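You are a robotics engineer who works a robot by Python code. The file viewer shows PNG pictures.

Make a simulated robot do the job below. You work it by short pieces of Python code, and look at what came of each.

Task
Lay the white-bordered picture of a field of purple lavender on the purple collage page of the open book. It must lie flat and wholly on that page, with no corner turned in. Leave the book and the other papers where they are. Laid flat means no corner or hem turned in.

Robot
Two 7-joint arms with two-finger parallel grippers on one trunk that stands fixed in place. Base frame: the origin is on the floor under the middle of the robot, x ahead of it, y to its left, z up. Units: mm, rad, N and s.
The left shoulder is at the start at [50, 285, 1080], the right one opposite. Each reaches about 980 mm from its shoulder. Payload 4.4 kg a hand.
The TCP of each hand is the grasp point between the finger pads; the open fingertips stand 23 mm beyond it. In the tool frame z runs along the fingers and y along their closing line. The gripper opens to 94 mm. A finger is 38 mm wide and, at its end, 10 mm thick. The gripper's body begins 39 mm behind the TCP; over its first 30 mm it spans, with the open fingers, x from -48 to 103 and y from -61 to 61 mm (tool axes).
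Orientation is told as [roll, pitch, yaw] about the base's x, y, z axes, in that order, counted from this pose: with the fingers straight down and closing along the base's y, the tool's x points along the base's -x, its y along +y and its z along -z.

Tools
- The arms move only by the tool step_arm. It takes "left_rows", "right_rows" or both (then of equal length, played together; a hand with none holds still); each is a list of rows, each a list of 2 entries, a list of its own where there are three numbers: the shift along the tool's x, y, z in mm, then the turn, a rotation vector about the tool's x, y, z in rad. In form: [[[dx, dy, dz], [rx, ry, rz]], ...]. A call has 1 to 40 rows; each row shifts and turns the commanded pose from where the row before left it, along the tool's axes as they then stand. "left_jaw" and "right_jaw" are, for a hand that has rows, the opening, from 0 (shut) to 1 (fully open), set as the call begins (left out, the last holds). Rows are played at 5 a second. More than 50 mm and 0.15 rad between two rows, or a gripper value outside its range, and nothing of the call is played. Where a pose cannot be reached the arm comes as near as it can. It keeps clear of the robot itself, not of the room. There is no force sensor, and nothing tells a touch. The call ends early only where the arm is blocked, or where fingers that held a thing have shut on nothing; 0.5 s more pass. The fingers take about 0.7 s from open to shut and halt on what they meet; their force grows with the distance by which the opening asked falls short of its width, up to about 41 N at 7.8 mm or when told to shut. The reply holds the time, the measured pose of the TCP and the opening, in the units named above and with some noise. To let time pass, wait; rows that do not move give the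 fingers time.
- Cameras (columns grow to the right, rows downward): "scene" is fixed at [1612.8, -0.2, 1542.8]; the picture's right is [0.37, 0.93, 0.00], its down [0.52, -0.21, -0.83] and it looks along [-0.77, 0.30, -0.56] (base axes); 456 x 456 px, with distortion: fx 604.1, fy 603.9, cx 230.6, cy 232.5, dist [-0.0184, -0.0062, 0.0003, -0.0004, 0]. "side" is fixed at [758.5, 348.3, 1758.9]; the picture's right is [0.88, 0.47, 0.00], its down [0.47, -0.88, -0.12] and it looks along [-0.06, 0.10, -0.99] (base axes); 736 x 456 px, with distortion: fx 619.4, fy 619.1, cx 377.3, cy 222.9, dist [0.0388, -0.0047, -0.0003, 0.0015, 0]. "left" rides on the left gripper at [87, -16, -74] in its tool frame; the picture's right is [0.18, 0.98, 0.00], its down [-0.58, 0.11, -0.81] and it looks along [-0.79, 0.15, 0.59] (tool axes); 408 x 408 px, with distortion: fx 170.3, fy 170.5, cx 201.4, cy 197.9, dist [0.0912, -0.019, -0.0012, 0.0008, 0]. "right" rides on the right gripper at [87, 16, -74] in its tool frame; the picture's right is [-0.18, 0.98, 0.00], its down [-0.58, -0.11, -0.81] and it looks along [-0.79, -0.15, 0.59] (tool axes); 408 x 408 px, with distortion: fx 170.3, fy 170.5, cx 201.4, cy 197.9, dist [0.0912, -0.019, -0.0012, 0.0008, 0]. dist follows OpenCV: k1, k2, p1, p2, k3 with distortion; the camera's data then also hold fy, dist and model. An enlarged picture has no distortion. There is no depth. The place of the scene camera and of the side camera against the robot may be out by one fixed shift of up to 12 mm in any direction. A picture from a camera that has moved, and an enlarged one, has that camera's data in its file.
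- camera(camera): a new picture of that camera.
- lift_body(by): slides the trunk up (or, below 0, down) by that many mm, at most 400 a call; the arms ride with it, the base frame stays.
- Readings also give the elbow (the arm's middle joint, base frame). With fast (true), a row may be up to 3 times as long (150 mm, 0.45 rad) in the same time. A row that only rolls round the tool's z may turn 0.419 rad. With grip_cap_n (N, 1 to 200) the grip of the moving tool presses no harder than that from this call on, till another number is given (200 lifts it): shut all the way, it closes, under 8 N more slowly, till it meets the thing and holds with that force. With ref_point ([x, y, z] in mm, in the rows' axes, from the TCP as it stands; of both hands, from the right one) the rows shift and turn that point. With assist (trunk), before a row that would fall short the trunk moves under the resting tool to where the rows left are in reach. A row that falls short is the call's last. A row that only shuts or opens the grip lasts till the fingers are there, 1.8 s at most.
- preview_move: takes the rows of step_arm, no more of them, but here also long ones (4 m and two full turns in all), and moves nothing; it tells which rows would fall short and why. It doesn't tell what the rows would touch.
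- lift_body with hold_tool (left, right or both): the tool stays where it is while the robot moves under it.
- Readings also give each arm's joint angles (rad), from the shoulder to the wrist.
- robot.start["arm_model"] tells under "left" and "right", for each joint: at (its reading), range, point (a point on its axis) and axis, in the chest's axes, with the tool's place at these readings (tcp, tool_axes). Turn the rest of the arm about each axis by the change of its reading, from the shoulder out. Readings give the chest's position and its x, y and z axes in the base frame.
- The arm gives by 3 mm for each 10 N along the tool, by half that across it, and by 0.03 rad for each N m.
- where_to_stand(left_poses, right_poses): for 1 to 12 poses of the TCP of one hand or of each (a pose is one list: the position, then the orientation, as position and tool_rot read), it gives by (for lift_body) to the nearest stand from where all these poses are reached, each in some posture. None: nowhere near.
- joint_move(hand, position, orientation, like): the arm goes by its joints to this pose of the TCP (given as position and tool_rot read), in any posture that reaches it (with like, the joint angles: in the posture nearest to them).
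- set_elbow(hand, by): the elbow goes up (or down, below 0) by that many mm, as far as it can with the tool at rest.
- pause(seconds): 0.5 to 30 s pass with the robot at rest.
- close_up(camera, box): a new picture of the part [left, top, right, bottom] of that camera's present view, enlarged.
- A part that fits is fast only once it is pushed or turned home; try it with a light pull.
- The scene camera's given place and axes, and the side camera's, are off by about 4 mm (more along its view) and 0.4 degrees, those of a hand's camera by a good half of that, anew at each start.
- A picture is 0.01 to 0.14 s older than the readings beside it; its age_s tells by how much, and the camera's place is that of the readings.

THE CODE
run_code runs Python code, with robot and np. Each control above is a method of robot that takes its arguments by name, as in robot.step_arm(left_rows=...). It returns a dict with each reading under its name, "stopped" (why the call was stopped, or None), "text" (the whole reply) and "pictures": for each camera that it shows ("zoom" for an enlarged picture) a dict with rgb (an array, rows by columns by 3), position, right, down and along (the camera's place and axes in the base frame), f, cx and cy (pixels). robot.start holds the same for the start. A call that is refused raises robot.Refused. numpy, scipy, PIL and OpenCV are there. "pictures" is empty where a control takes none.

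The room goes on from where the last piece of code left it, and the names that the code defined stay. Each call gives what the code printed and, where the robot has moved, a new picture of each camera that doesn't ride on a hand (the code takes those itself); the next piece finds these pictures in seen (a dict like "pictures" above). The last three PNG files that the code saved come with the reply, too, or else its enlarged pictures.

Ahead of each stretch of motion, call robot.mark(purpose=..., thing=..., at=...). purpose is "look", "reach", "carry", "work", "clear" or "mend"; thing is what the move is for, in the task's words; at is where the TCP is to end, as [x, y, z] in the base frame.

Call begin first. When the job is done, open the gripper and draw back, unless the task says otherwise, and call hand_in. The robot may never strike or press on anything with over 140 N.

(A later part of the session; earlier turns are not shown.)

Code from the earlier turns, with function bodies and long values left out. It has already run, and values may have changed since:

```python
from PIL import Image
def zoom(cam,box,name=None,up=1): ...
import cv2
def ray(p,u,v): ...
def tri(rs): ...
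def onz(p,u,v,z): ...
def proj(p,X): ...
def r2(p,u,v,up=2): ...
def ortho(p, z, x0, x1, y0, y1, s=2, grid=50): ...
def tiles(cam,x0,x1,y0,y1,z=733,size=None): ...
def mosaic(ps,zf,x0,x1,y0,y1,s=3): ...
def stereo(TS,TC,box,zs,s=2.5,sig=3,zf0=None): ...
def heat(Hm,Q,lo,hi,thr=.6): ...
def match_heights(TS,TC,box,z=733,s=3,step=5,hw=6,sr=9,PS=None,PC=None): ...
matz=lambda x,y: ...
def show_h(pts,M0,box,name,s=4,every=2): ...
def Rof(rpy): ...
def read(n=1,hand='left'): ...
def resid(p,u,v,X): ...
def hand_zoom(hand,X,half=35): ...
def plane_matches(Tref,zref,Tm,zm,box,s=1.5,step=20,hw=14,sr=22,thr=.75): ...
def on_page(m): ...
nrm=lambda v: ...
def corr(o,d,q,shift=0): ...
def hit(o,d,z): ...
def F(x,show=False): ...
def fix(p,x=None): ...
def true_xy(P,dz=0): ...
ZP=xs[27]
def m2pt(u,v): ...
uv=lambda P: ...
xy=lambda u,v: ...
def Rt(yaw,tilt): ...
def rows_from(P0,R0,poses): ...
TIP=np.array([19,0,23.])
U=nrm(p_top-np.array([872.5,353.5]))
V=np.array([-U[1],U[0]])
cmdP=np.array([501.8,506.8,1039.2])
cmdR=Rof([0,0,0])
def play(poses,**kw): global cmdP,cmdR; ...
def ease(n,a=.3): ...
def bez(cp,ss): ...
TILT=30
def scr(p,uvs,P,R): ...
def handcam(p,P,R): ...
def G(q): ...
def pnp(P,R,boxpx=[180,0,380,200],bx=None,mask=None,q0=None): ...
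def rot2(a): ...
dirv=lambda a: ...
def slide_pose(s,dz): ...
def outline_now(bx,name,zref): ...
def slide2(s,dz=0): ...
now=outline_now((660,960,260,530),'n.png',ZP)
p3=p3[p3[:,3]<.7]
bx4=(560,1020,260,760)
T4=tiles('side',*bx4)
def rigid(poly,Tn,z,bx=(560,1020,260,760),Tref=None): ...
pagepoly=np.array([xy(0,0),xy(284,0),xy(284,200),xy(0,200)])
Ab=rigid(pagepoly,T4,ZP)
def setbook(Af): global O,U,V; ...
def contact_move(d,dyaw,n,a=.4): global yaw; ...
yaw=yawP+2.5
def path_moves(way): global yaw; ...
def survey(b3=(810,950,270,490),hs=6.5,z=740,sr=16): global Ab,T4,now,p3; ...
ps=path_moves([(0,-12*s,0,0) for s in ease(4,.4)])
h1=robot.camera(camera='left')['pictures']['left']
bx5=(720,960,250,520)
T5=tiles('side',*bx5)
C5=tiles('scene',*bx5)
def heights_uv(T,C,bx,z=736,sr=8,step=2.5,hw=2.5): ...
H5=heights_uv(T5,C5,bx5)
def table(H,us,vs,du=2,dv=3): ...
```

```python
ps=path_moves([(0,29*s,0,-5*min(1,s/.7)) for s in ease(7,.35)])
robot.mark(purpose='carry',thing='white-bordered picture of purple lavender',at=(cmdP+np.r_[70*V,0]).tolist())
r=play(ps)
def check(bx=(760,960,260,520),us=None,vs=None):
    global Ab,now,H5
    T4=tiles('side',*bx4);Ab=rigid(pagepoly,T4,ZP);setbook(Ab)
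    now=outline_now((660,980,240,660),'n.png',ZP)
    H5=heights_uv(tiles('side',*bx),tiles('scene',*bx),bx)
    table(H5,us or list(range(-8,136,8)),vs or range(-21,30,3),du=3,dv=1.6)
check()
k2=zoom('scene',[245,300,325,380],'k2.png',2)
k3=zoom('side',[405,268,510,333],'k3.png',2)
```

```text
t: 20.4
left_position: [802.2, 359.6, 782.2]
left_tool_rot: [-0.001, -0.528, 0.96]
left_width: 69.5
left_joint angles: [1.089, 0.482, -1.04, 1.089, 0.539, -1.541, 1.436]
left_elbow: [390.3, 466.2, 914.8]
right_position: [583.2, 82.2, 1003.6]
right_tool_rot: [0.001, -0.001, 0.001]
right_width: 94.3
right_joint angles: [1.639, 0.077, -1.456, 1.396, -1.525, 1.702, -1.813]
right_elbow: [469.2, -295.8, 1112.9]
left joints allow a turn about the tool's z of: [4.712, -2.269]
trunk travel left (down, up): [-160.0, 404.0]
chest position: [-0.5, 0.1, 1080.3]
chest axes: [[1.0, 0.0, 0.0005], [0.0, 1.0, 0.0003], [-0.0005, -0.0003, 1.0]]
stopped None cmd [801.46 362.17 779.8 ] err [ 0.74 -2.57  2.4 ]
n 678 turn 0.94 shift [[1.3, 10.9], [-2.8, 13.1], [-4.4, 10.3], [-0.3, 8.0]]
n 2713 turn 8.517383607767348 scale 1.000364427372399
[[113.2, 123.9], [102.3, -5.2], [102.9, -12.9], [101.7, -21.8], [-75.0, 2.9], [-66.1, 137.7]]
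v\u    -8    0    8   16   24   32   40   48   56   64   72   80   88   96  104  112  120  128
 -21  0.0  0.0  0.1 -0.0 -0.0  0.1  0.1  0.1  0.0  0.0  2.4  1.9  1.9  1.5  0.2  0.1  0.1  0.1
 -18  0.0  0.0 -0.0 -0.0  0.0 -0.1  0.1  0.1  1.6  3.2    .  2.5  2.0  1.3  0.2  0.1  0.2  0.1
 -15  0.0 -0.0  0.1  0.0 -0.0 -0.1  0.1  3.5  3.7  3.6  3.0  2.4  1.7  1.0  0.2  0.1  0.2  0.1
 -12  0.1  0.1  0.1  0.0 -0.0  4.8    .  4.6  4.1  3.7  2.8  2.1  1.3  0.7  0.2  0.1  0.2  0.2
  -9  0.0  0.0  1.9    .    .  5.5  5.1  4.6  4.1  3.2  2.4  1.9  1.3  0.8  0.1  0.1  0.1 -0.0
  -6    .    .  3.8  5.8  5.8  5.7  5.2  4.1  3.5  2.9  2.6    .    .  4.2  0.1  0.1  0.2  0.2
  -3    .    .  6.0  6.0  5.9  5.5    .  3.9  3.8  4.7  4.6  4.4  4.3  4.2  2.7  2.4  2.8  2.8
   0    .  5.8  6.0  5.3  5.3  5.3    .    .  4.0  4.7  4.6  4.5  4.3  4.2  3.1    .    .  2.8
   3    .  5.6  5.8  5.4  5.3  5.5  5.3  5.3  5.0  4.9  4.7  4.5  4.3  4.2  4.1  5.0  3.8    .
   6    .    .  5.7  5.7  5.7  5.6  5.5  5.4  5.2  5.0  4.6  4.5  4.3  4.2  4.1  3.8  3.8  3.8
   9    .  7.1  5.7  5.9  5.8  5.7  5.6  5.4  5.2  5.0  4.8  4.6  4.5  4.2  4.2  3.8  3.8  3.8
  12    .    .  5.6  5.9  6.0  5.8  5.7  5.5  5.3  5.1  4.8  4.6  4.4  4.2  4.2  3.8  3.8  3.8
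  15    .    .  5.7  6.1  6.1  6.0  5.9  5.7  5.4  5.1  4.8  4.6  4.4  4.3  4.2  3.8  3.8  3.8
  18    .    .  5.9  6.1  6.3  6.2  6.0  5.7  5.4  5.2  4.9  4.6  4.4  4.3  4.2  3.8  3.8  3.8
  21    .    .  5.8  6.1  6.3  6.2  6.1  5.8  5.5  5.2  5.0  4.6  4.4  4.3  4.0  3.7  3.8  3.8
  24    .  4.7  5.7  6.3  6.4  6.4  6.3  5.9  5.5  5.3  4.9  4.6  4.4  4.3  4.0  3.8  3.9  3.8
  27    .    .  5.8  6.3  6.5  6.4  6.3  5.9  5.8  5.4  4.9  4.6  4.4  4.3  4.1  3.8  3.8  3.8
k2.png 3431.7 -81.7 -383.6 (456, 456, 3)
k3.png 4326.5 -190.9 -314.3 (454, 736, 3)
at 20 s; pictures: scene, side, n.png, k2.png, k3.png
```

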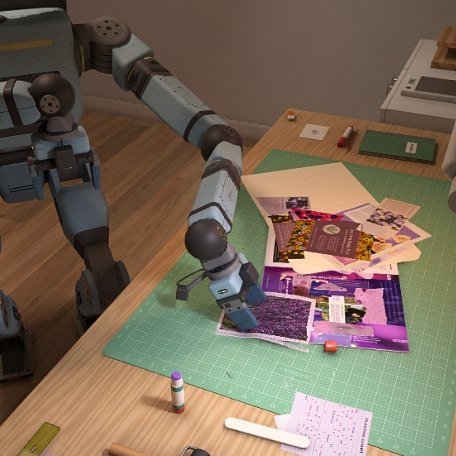

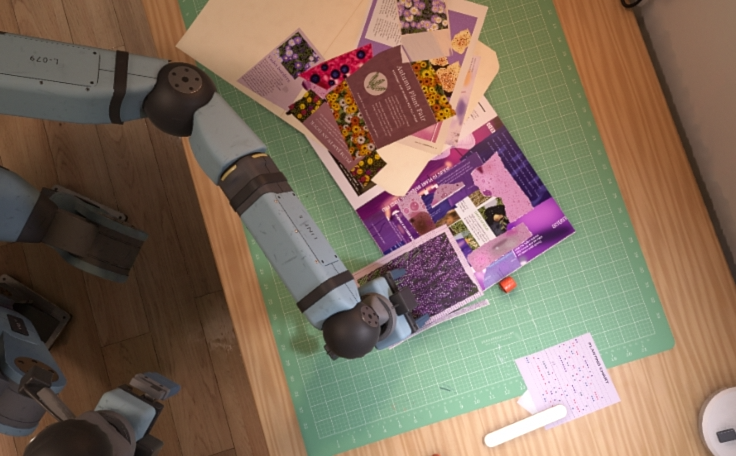

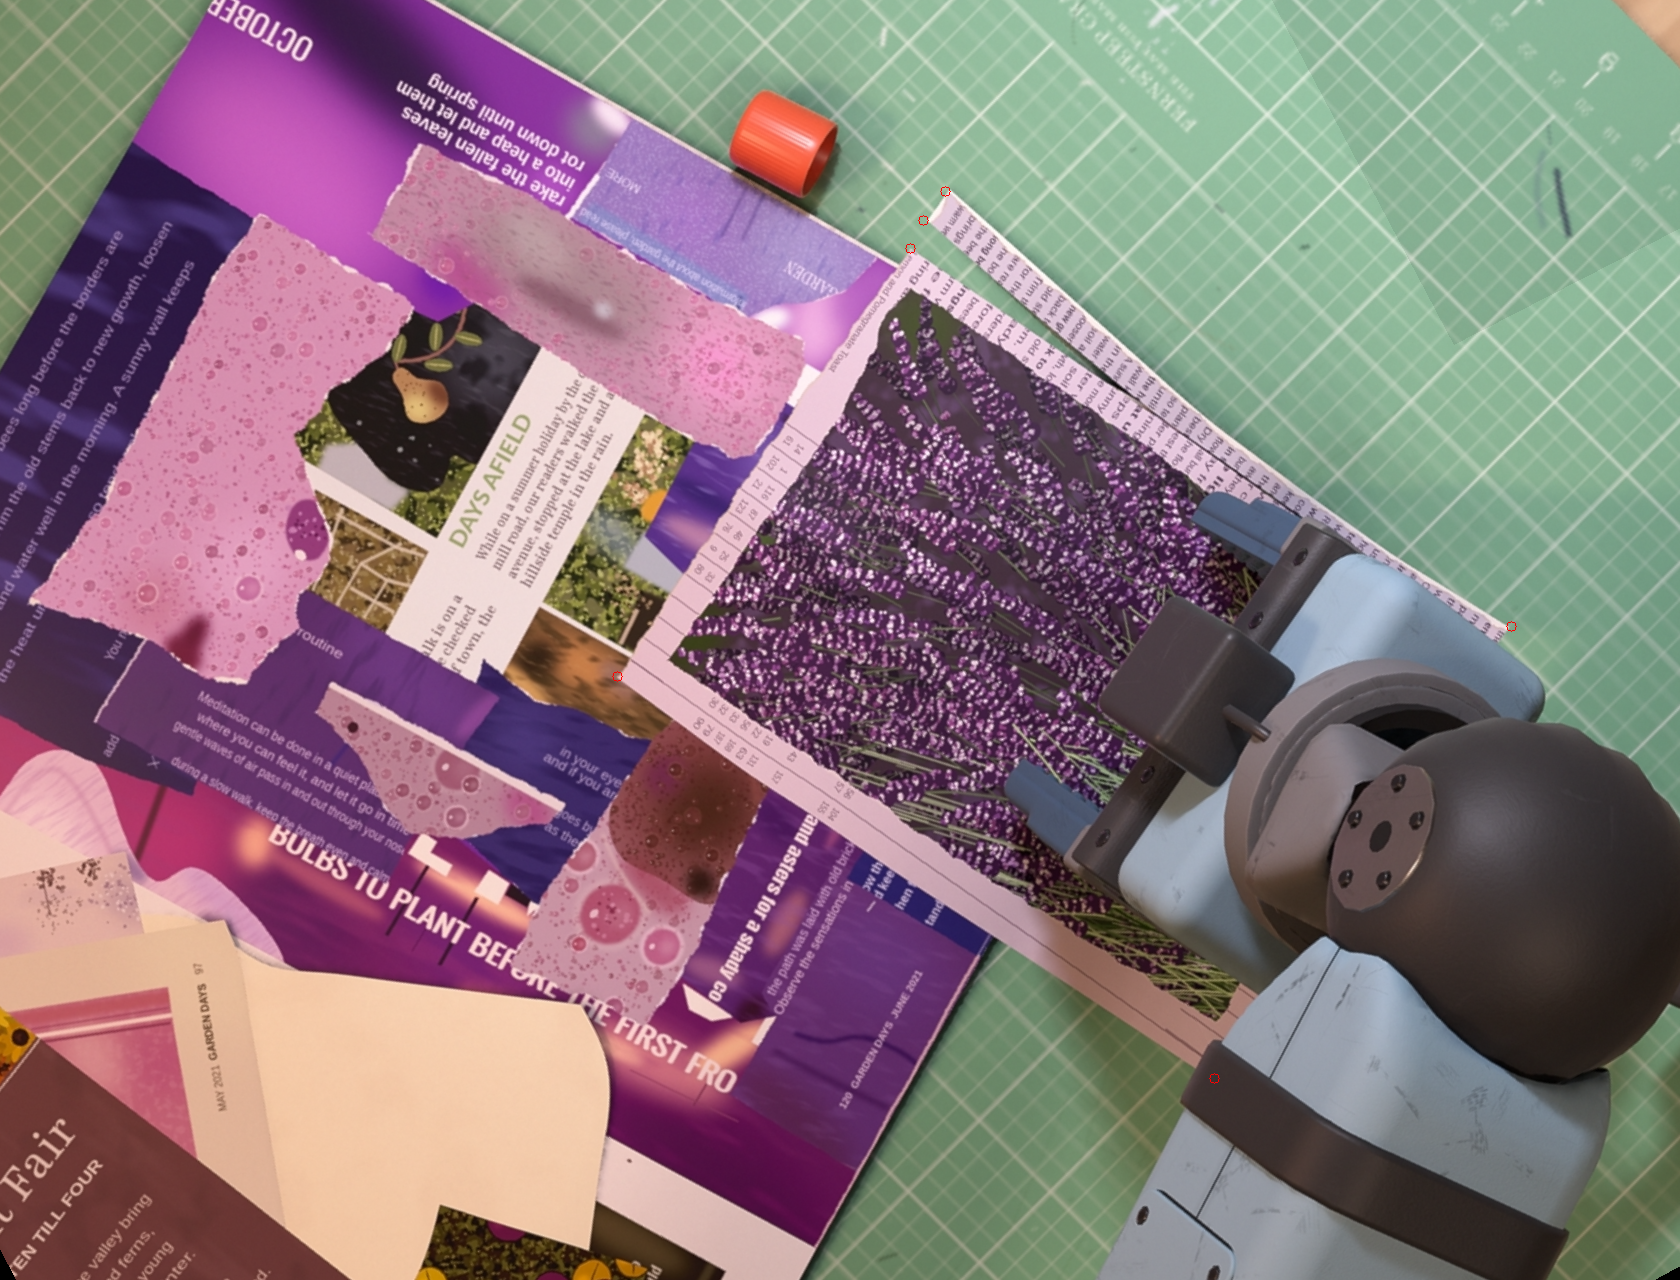

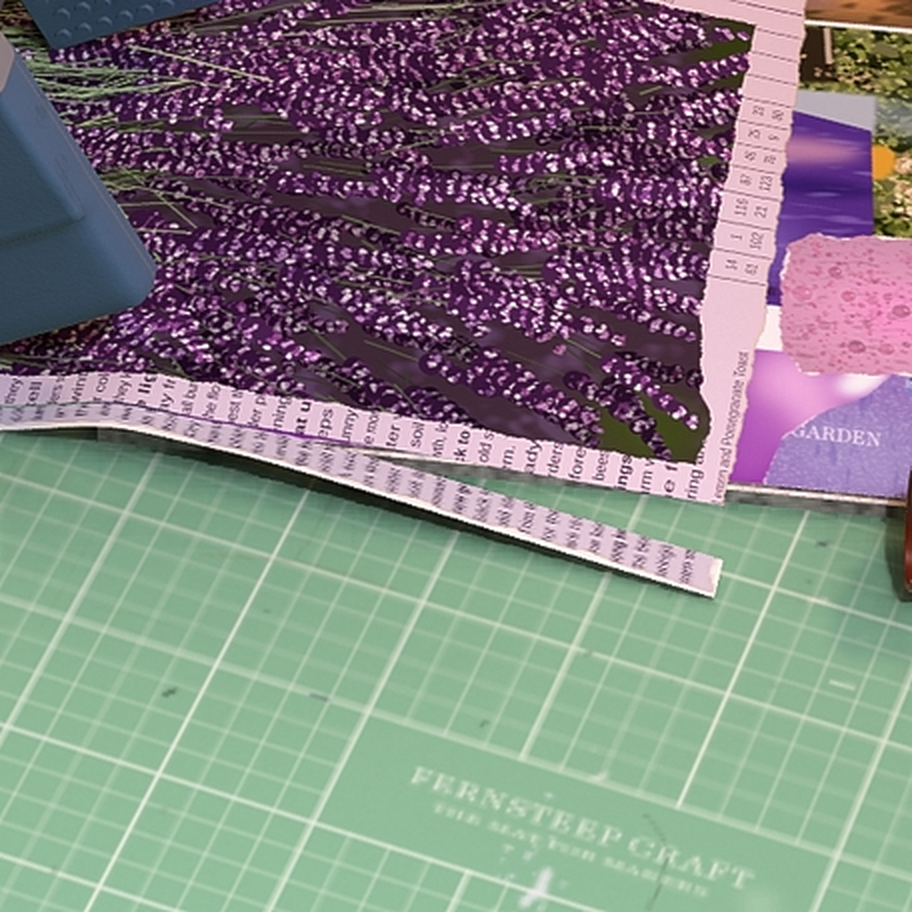

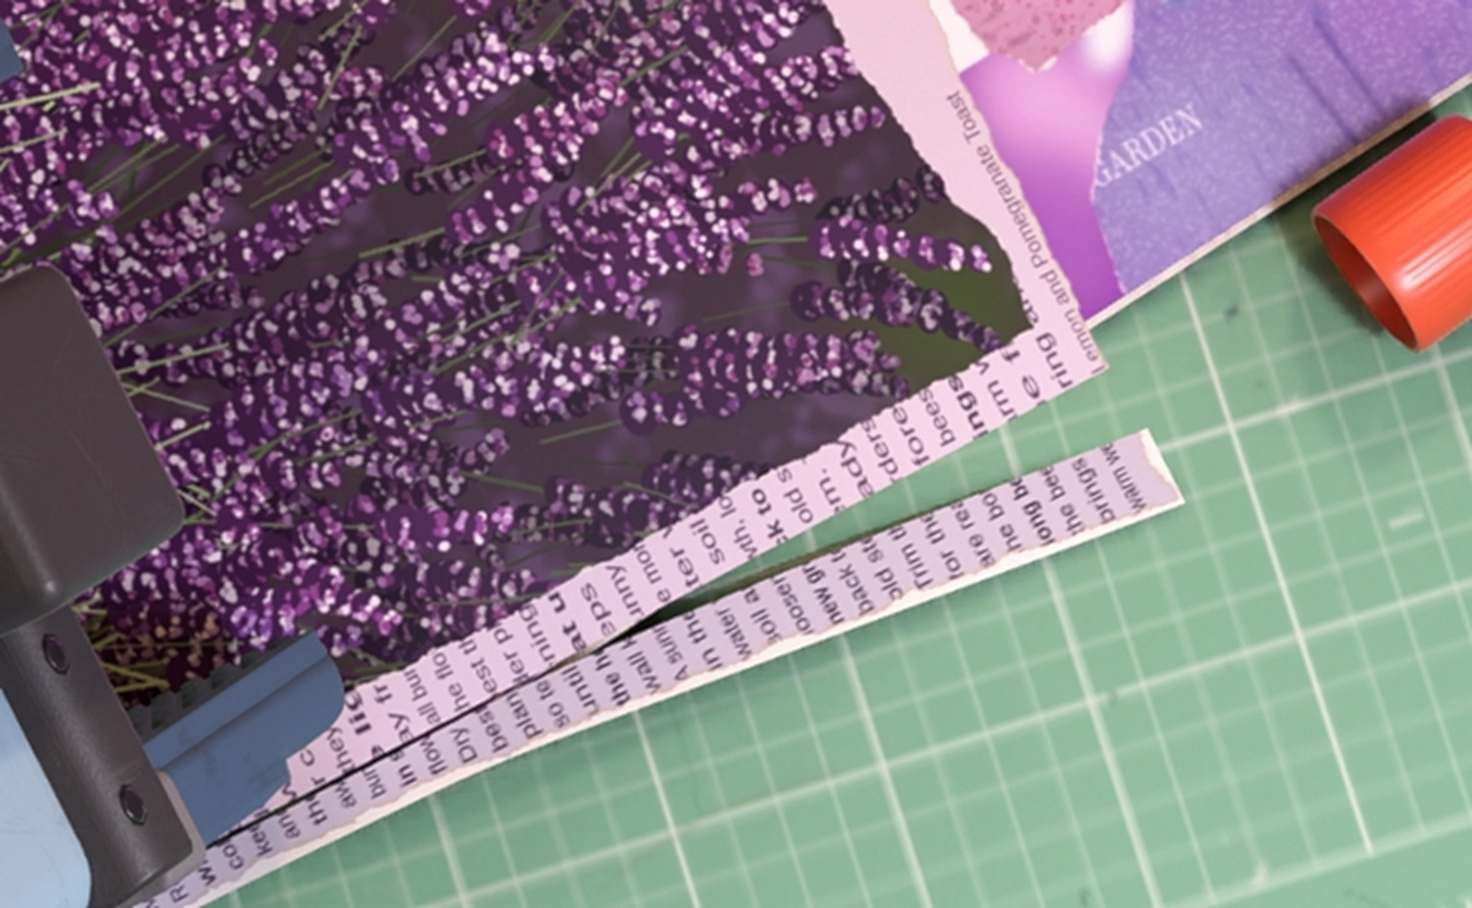

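```python
ps=path_moves([(0,7*s,0,0) for s in ease(4,.35)])
r=play(ps)
check(vs=range(-18,18,3))
k2=zoom('scene',[245,300,325,380],'k2.png',2)
k3=zoom('side',[405,268,510,333],'k3.png',2)
import os;os.remove('n.png')
```

```text
t: 21.6
left_position: [795.3, 364.0, 781.8]
left_tool_rot: [-0.001, -0.528, 0.96]
left_width: 69.5
left_joint angles: [1.08, 0.497, -1.037, 1.117, 0.539, -1.55, 1.442]
left_elbow: [387.3, 469.4, 913.7]
right_position: [583.3, 82.1, 1003.6]
right_tool_rot: [0.001, -0.001, 0.001]
right_width: 94.3
right_joint angles: [1.639, 0.077, -1.456, 1.396, -1.525, 1.702, -1.813]
right_elbow: [469.2, -295.8, 1112.9]
left joints allow a turn about the tool's z of: [4.712, -2.269]
trunk travel left (down, up): [-160.0, 404.0]
chest position: [-0.5, 0.0, 1080.3]
chest axes: [[1.0, 0.0, 0.0005], [0.0, 1.0, 0.0003], [-0.0005, -0.0003, 1.0]]
stopped None cmd [795.37 365.62 779.8 ] err [-0.07 -1.62  2.  ]
n 665 turn 0.94 shift [[1.3, 10.9], [-2.8, 13.1], [-4.4, 10.3], [-0.3, 8.0]]
n 2721 turn 8.558286451323463 scale 1.0005323021144772
[[113.3, 130.4], [102.5, 1.2], [103.1, -6.4], [101.9, -15.3], [-74.9, 9.2], [-66.1, 144.1]]
v\u    -8    0    8   16   24   32   40   48   56   64   72   80   88   96  104  112  120  128
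 -18  0.0  0.0 -0.0 -0.0  0.0 -0.1  0.1  0.1  0.0  0.1  0.1  1.1  1.1  1.7  0.1  0.1  0.2  0.1
 -15  0.0 -0.0  0.1  0.0  0.0 -0.1  0.0  0.1  0.0  0.2  0.2  2.6  2.5  1.9  0.7  0.1  0.2  0.2
 -12  0.1  0.0  0.1  0.0  0.0 -0.1  0.0 -0.0  3.5  3.6  3.8  3.6  2.6  1.8  0.3  0.1  0.2  0.2
  -9  0.1  0.0  0.1  0.1  0.0 -0.0 -0.0    .    .  4.5  4.0  3.4  2.4  1.4  0.4  0.1  0.1 -0.0
  -6  0.1  0.1  0.2  0.1  0.1    .  3.6  4.9  5.1  4.7  3.8  3.1  2.0  1.3  0.4  0.1  0.2  0.2
  -3  0.1    .  2.7    .    .  6.0  5.8  5.7  5.3  4.2  3.2  2.7  2.0    .    .  2.4  2.7  2.8
   0  0.2    .    .    .    .  6.0  5.8  5.2  4.7  4.2  3.0  3.1    .    .  3.1    .  2.9  2.8
   3    .    .    .    .    .  5.7  5.3  5.0    .  4.9  4.7  4.4  4.3  4.1  3.3  5.0  3.4    .
   6    .  6.0  6.1  5.5  5.4  5.5  5.4  5.2  5.0  4.9  4.7  4.4  4.4  4.2  3.8  3.8  3.8  3.8
   9    .    .  5.8  5.5  5.5  5.5  5.5  5.4  5.2  5.0  4.8  4.6  4.4  4.2  3.9  3.8  3.8  3.8
  12    .  5.4  5.8  5.7  5.7  5.8  5.7  5.5  5.3  5.0  4.8  4.5  4.4  4.2  4.0  3.8  3.8  3.8
  15    .  6.8  5.7  6.0  5.9  5.9  5.7  5.5  5.3  5.0  4.8  4.6  4.4  4.2  4.2  3.8  3.8  3.8
k2.png 3431.7 -81.7 -383.6 (456, 456, 3)
k3.png 4326.5 -190.9 -314.3 (454, 736, 3)
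at 22 s; pictures: scene, side, k2.png, k3.png
```

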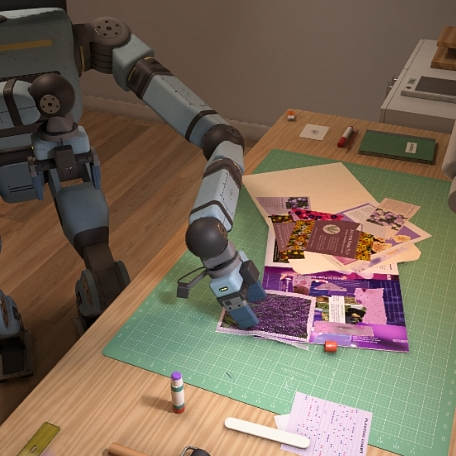

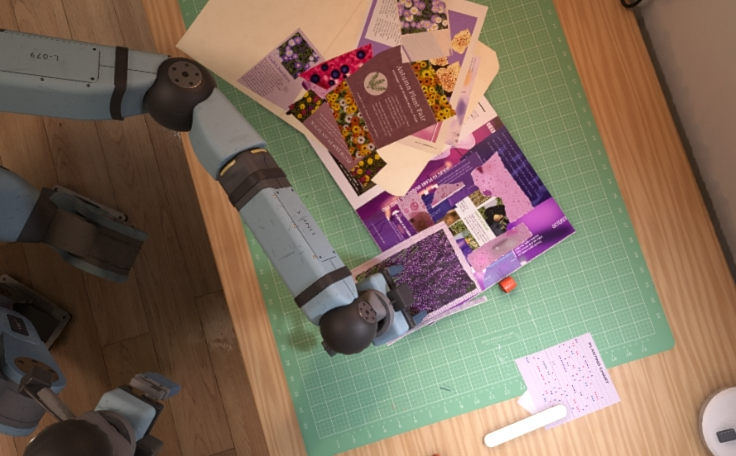

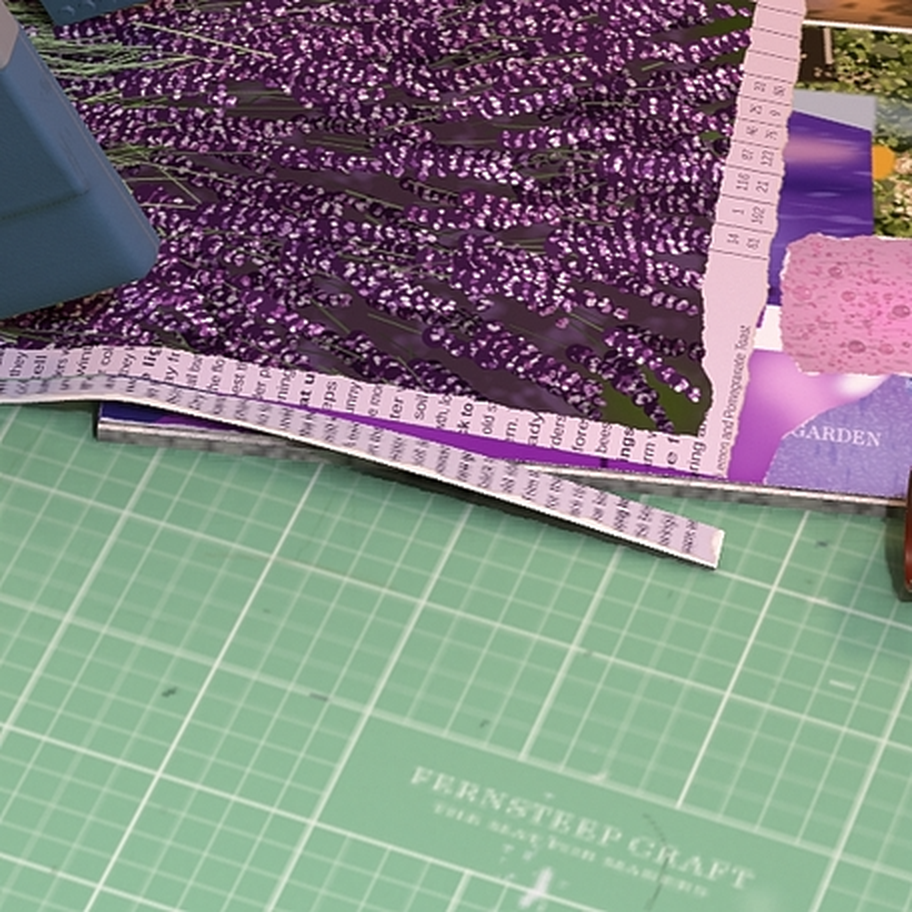

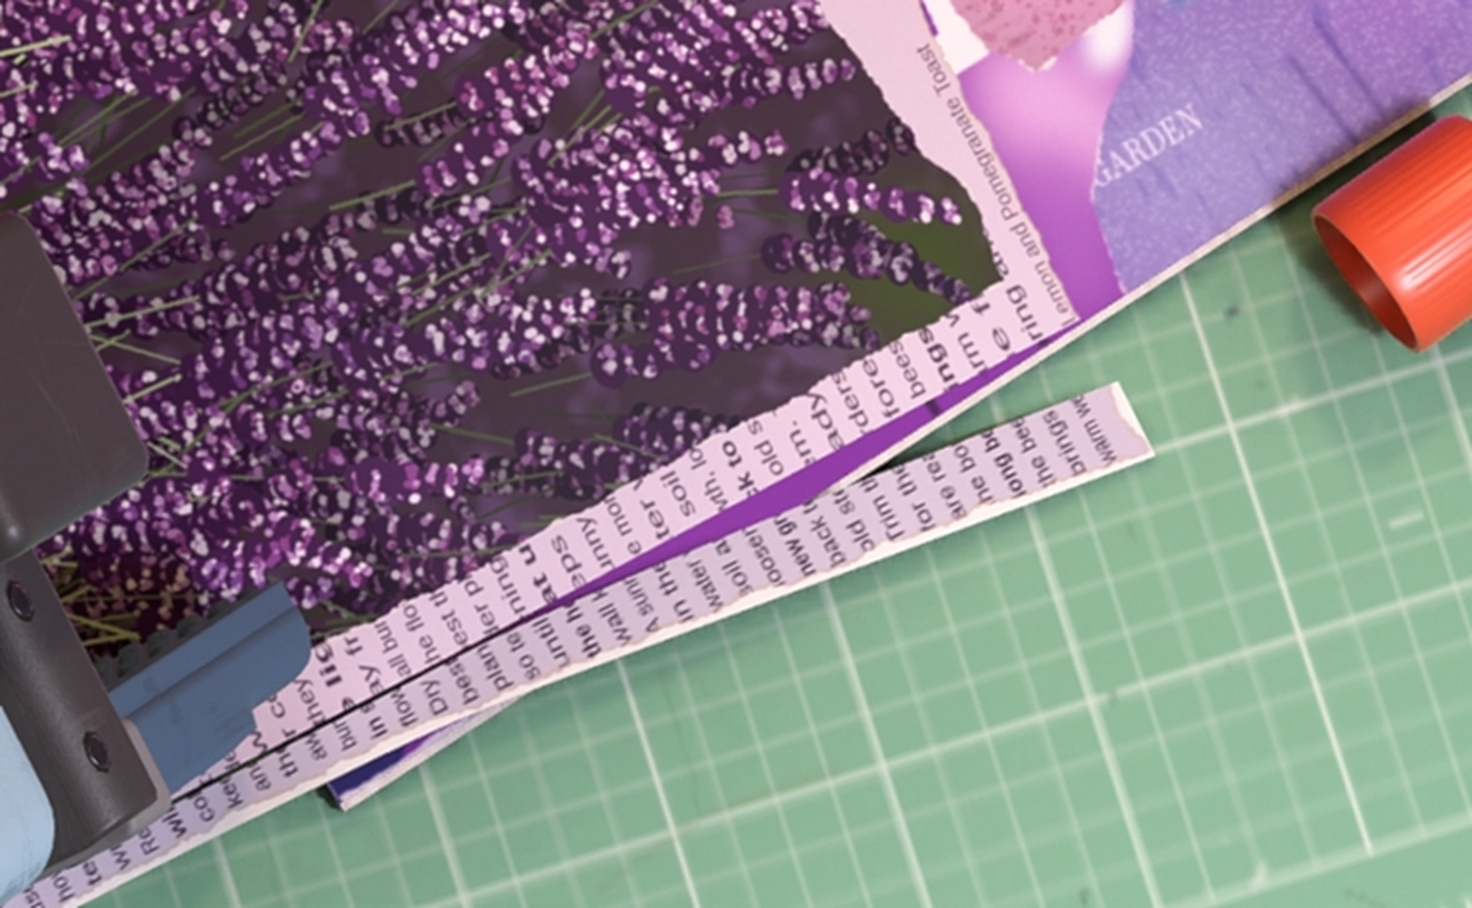

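```python
ps=path_moves([(0,6*s,0,0) for s in ease(4,.35)])
r=play(ps)
check(vs=range(-15,15,3))
k2=zoom('scene',[265,315,320,370],'k2.png',2)
k3=zoom('side',[405,268,510,333],'k3.png',2)
os.remove('n.png')
```

```text
t: 22.5
left_position: [790.1, 366.8, 782.8]
left_tool_rot: [-0.003, -0.528, 0.96]
left_width: 69.5
left_joint angles: [1.072, 0.513, -1.033, 1.141, 0.541, -1.557, 1.447]
left_elbow: [383.5, 476.2, 913.1]
right_position: [583.2, 82.1, 1003.6]
right_tool_rot: [0.001, -0.001, 0.001]
right_width: 94.3
right_joint angles: [1.639, 0.077, -1.456, 1.396, -1.525, 1.702, -1.813]
right_elbow: [469.2, -295.8, 1112.9]
left joints allow a turn about the tool's z of: [4.712, -2.269]
trunk travel left (down, up): [-160.0, 404.0]
chest position: [-0.5, 0.0, 1080.3]
chest axes: [[1.0, 0.0, 0.0005], [0.0, 1.0, 0.0003], [-0.0005, -0.0003, 1.0]]
stopped None cmd [790.15 368.59 779.8 ] err [-0.05 -1.79  3.  ]
n 654 turn 0.94 shift [[1.3, 10.9], [-2.8, 13.1], [-4.4, 10.3], [-0.3, 8.0]]
n 2731 turn 8.593423116558476 scale 1.0004797404850316
[[113.2, 136.5], [102.5, 7.3], [103.0, -0.3], [101.9, -9.3], [-74.9, 15.2], [-66.2, 150.1]]
v\u    -8    0    8   16   24   32   40   48   56   64   72   80   88   96  104  112  120  128
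 -15  0.0 -0.0  0.1  0.0 -0.0 -0.1  0.1  0.1  0.1  0.1  0.1  0.1  0.1  0.1  0.1  0.1  0.2  0.2
 -12  0.1  0.0  0.1  0.0  0.0 -0.1  0.1  0.1  0.1  0.1  0.1  0.2  0.1    .  4.8  0.1  0.1  0.2
  -9  0.1  0.0  0.1  0.1  0.0 -0.0  0.0  0.0  0.1  0.1  0.1  4.8  4.3  4.8  4.9  0.1  0.1 -0.0
  -6  0.0 -0.0  0.2  0.1  0.0  0.3  0.1  0.1  0.0  4.2    .  4.9  4.9  4.9  3.7  0.1  0.2  0.2
  -3  0.1    .  2.7    . 11.2  1.6  1.4    .    .  5.2  5.0  5.0  4.5  4.9  3.0  2.4  2.7  2.8
   0  0.1    .    .    .    .    .    .    .  5.5  5.2  5.1  4.6  4.4  4.1  3.0    .    .  2.8
   3  0.0  4.4    .    .    .    .    .  5.7  5.1  4.6  4.4  4.2  4.2  4.1  3.0  4.9  3.4    .
   6 -0.1  5.0  4.9    .  5.9  5.9  5.6  5.6  4.7  4.5  4.4  4.3  4.3  4.0  4.0  3.8  3.8  3.8
   9    .  5.6  6.1  5.9  5.9  5.4  5.2  5.0  4.8  4.7  4.5  4.3  4.3  4.1  3.9  3.8  3.8  3.8
  12    .  6.0  6.1  5.5  5.3  5.3  5.1  5.0  5.0  4.8  4.6  4.4  4.3  4.1  3.9  3.8  3.8  3.8
k2.png 4993.0 -284.2 -682.0 (456, 456, 3)
k3.png 4326.5 -190.9 -314.3 (454, 736, 3)
at 23 s; pictures: scene, side, k2.png, k3.png
```

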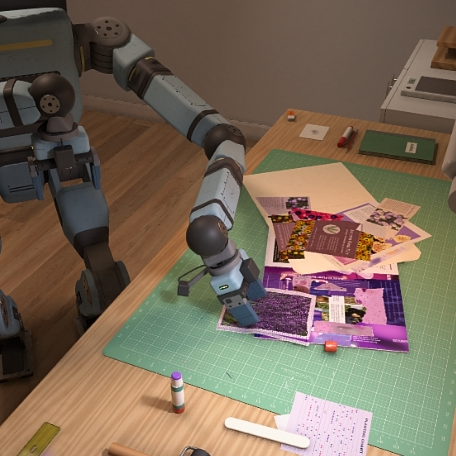

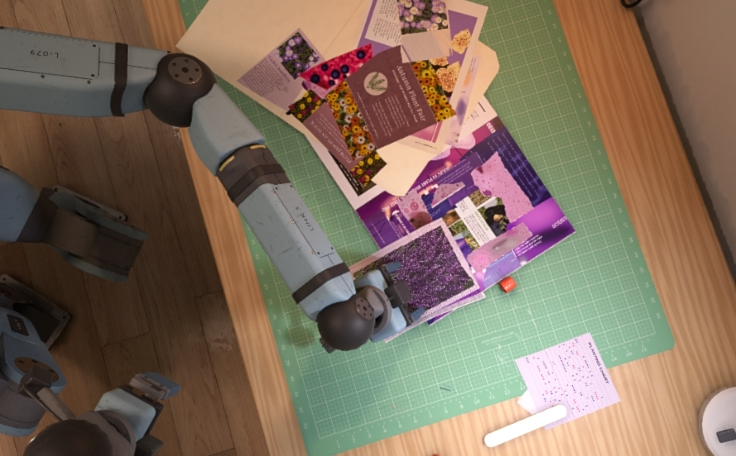

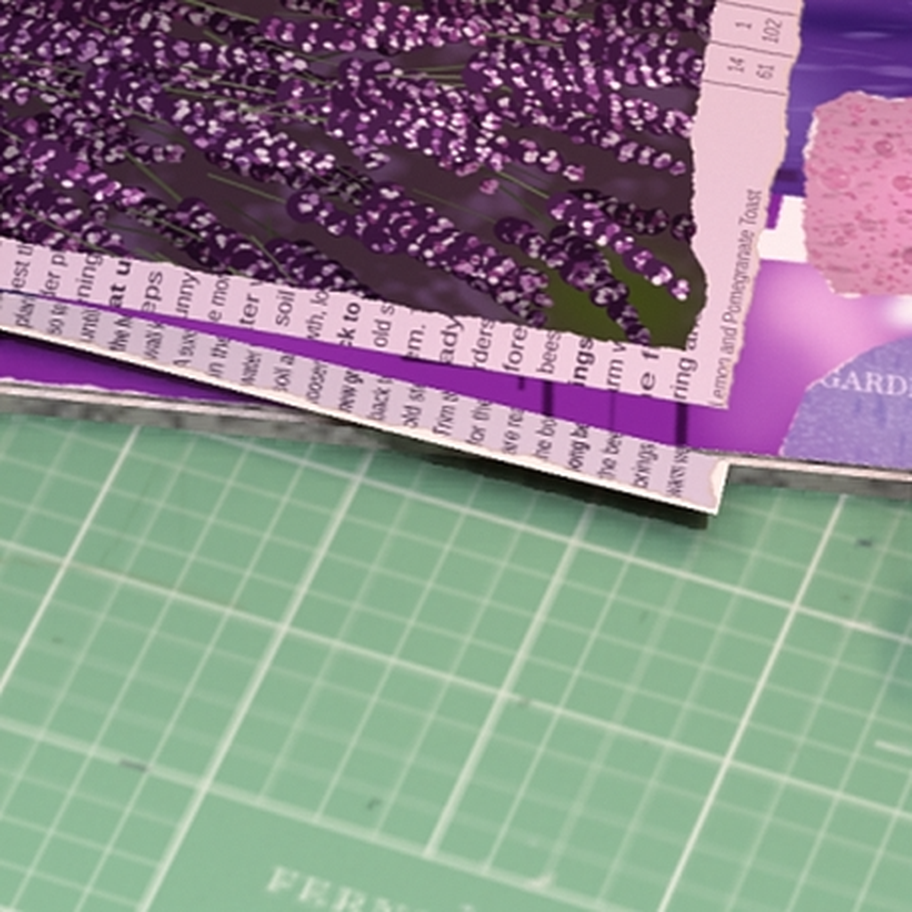

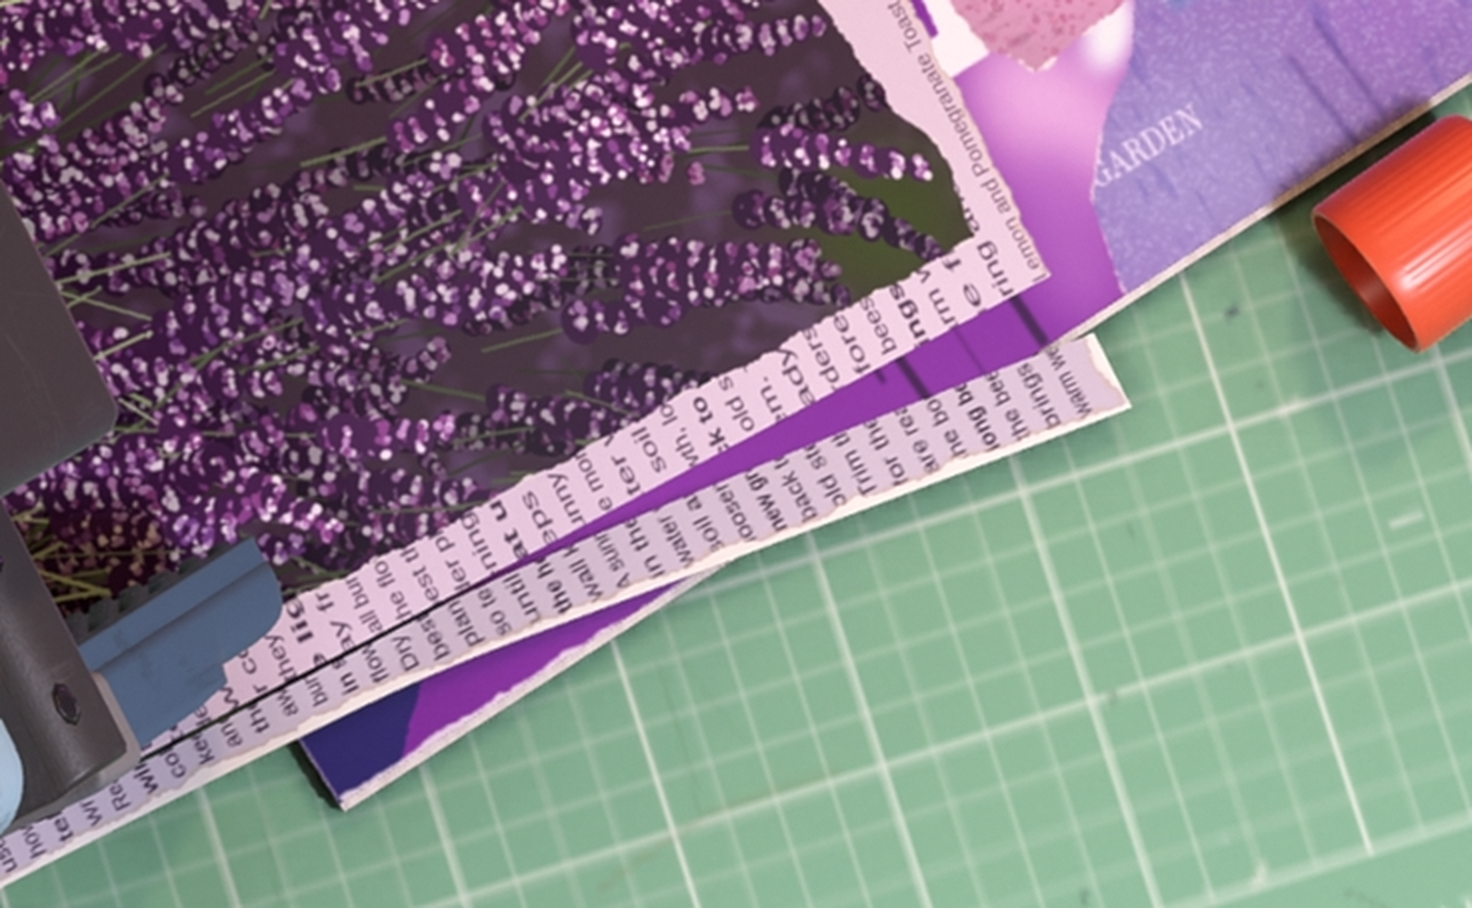

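```python
ps=path_moves([(0,31*s,0,0) for s in ease(6,.35)])
robot.mark(purpose='carry',thing='white-bordered picture of purple lavender',at=ps[-1][0].tolist())
r=play(ps)
T4=tiles('side',*bx4);Ab=rigid(pagepoly,T4,ZP);setbook(Ab)
now=outline_now((660,980,240,660),'n.png',ZP)
if uv(now)[3,1]>17:
    hop=bez([[0,0],[0,20],[48,20],[48,3.9]],ease(8,.35));print(hop)
    ps=path_moves([(a_,0,b_,0) for a_,b_ in hop])
    robot.mark(purpose='reach',thing='white-bordered picture of purple lavender',at=ps[-1][0].tolist())
    r=play(ps)
    now=outline_now((660,980,240,660),'n.png',ZP)
h1=robot.camera(camera='left')['pictures']['left']
Image.fromarray(h1['rgb'][:230]).resize((1224,690),Image.LANCZOS).save('h.png')
k1=zoom('scene',[210,245,340,375],'k1.png',2)
os.remove('n.png')
```

```text
t: 24.2
left_position: [763.8, 382.5, 782.4]
left_tool_rot: [-0.004, -0.528, 0.962]
left_width: 69.5
left_joint angles: [1.042, 0.593, -1.042, 1.264, 0.569, -1.583, 1.48]
left_elbow: [362.0, 505.8, 906.1]
right_position: [583.3, 82.1, 1003.6]
right_tool_rot: [0.001, -0.001, 0.001]
right_width: 94.3
right_joint angles: [1.641, 0.077, -1.454, 1.396, -1.524, 1.703, -1.813]
right_elbow: [470.3, -296.6, 1115.9]
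left joints allow a turn about the tool's z of: [4.712, -2.443]
trunk travel left (down, up): [-160.0, 404.0]
chest position: [0.7, -0.5, 1078.9]
chest axes: [[1.0, 0.0, 0.0005], [0.0, 1.0, 0.0004], [-0.0005, -0.0004, 1.0]]
stopped None cmd [763.19 383.89 779.8 ] err [ 0.61 -1.39  2.6 ]
n 590 turn 0.94 shift [[1.3, 10.9], [-2.8, 13.2], [-4.4, 10.3], [-0.4, 8.0]]
n 2648 turn 8.663609984149073 scale 1.0007563232772005
[[113.0, 167.7], [102.4, 38.5], [103.0, 30.8], [101.8, 21.9], [-75.1, 46.2], [-66.5, 181.1]]
[[ 0.33  2.77]
 [ 4.26  9.01]
 [12.94 13.64]
 [22.93 15.43]
 [33.08 14.97]
 [42.45 11.93]
 [47.51  6.61]
 [48.    3.9 ]]
t: 26.3
left_position: [786.5, 424.5, 785.4]
left_tool_rot: [-0.003, -0.529, 0.959]
left_width: 69.8
left_joint angles: [1.068, 0.597, -1.018, 1.147, 0.576, -1.515, 1.388]
left_elbow: [366.7, 508.6, 917.2]
right_position: [583.3, 82.2, 1003.5]
right_tool_rot: [0.001, -0.001, 0.001]
right_width: 94.3
right_joint angles: [1.641, 0.077, -1.454, 1.396, -1.524, 1.702, -1.813]
right_elbow: [470.3, -296.6, 1115.9]
left joints allow a turn about the tool's z of: [4.538, -2.443]
trunk travel left (down, up): [-160.0, 404.0]
chest position: [0.7, -0.4, 1078.9]
chest axes: [[1.0, 0.0, 0.0005], [0.0, 1.0, 0.0003], [-0.0005, -0.0003, 1.0]]
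stopped None cmd [786.88 425.63 783.7 ] err [-0.38 -1.13  1.7 ]
n 1256 turn 8.135956148222917 scale 1.0023552052474112
[[115.8, 168.0], [104.0, 38.7], [104.5, 31.0], [103.3, 22.1], [-73.6, 48.0], [-63.8, 183.1]]
k1.png 2115.3 72.2 -43.9 (456, 456, 3)
at 37 s; pictures: scene, side, h.png, k1.png
```

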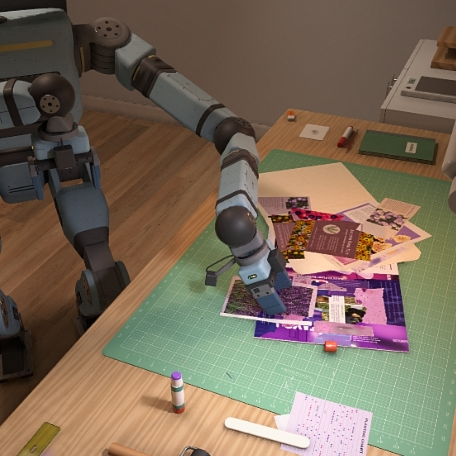

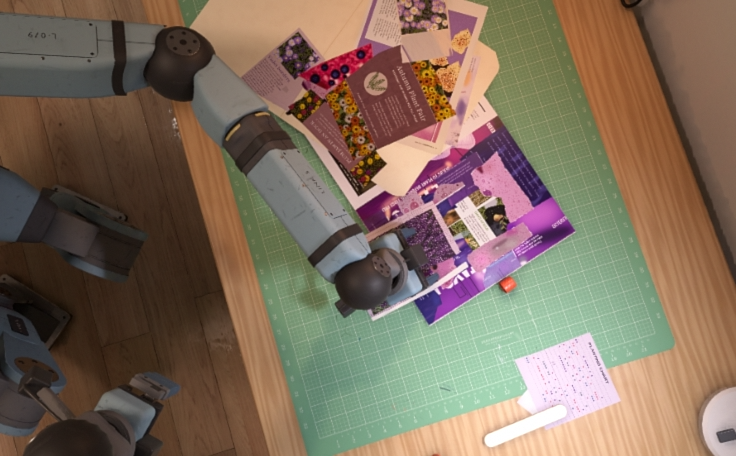

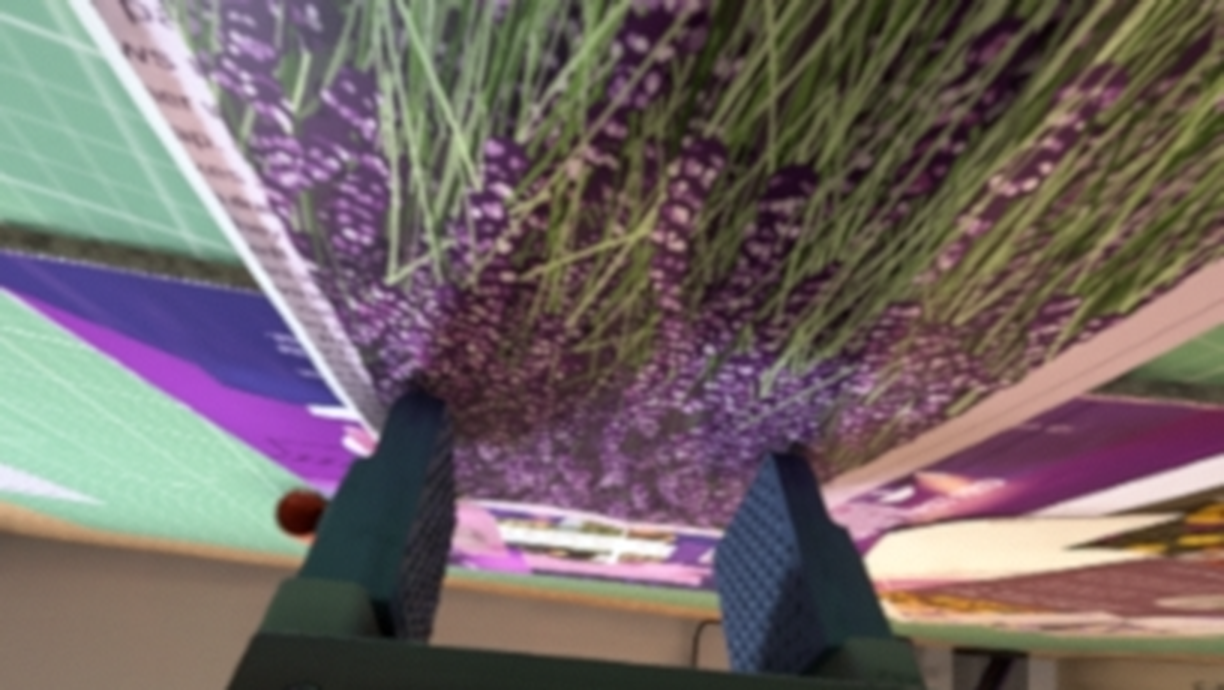

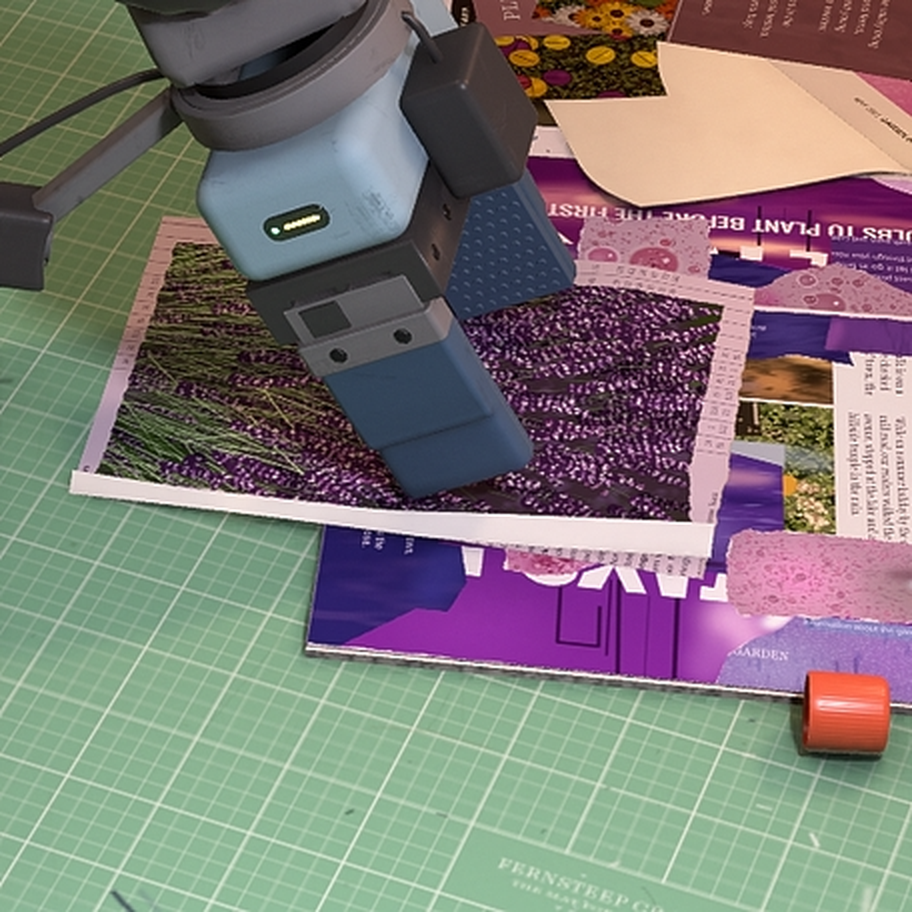

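```python
k2=zoom('scene',[215,275,320,350],'k2.png',2)
k3=zoom('side',[360,250,490,330],'k3.png',2)
k4=zoom('left',[10,0,190,180],'k4.png',2)
```

```text
k2.png 2620.4 67.4 -119.4 (456, 456, 3)
k3.png 3512.7 98.2 -153.3 (454, 736, 3)
k4.png 415.2 434.0 446.3 (408, 408, 3)
at 44 s; pictures: k2.png, k3.png, k4.png
```

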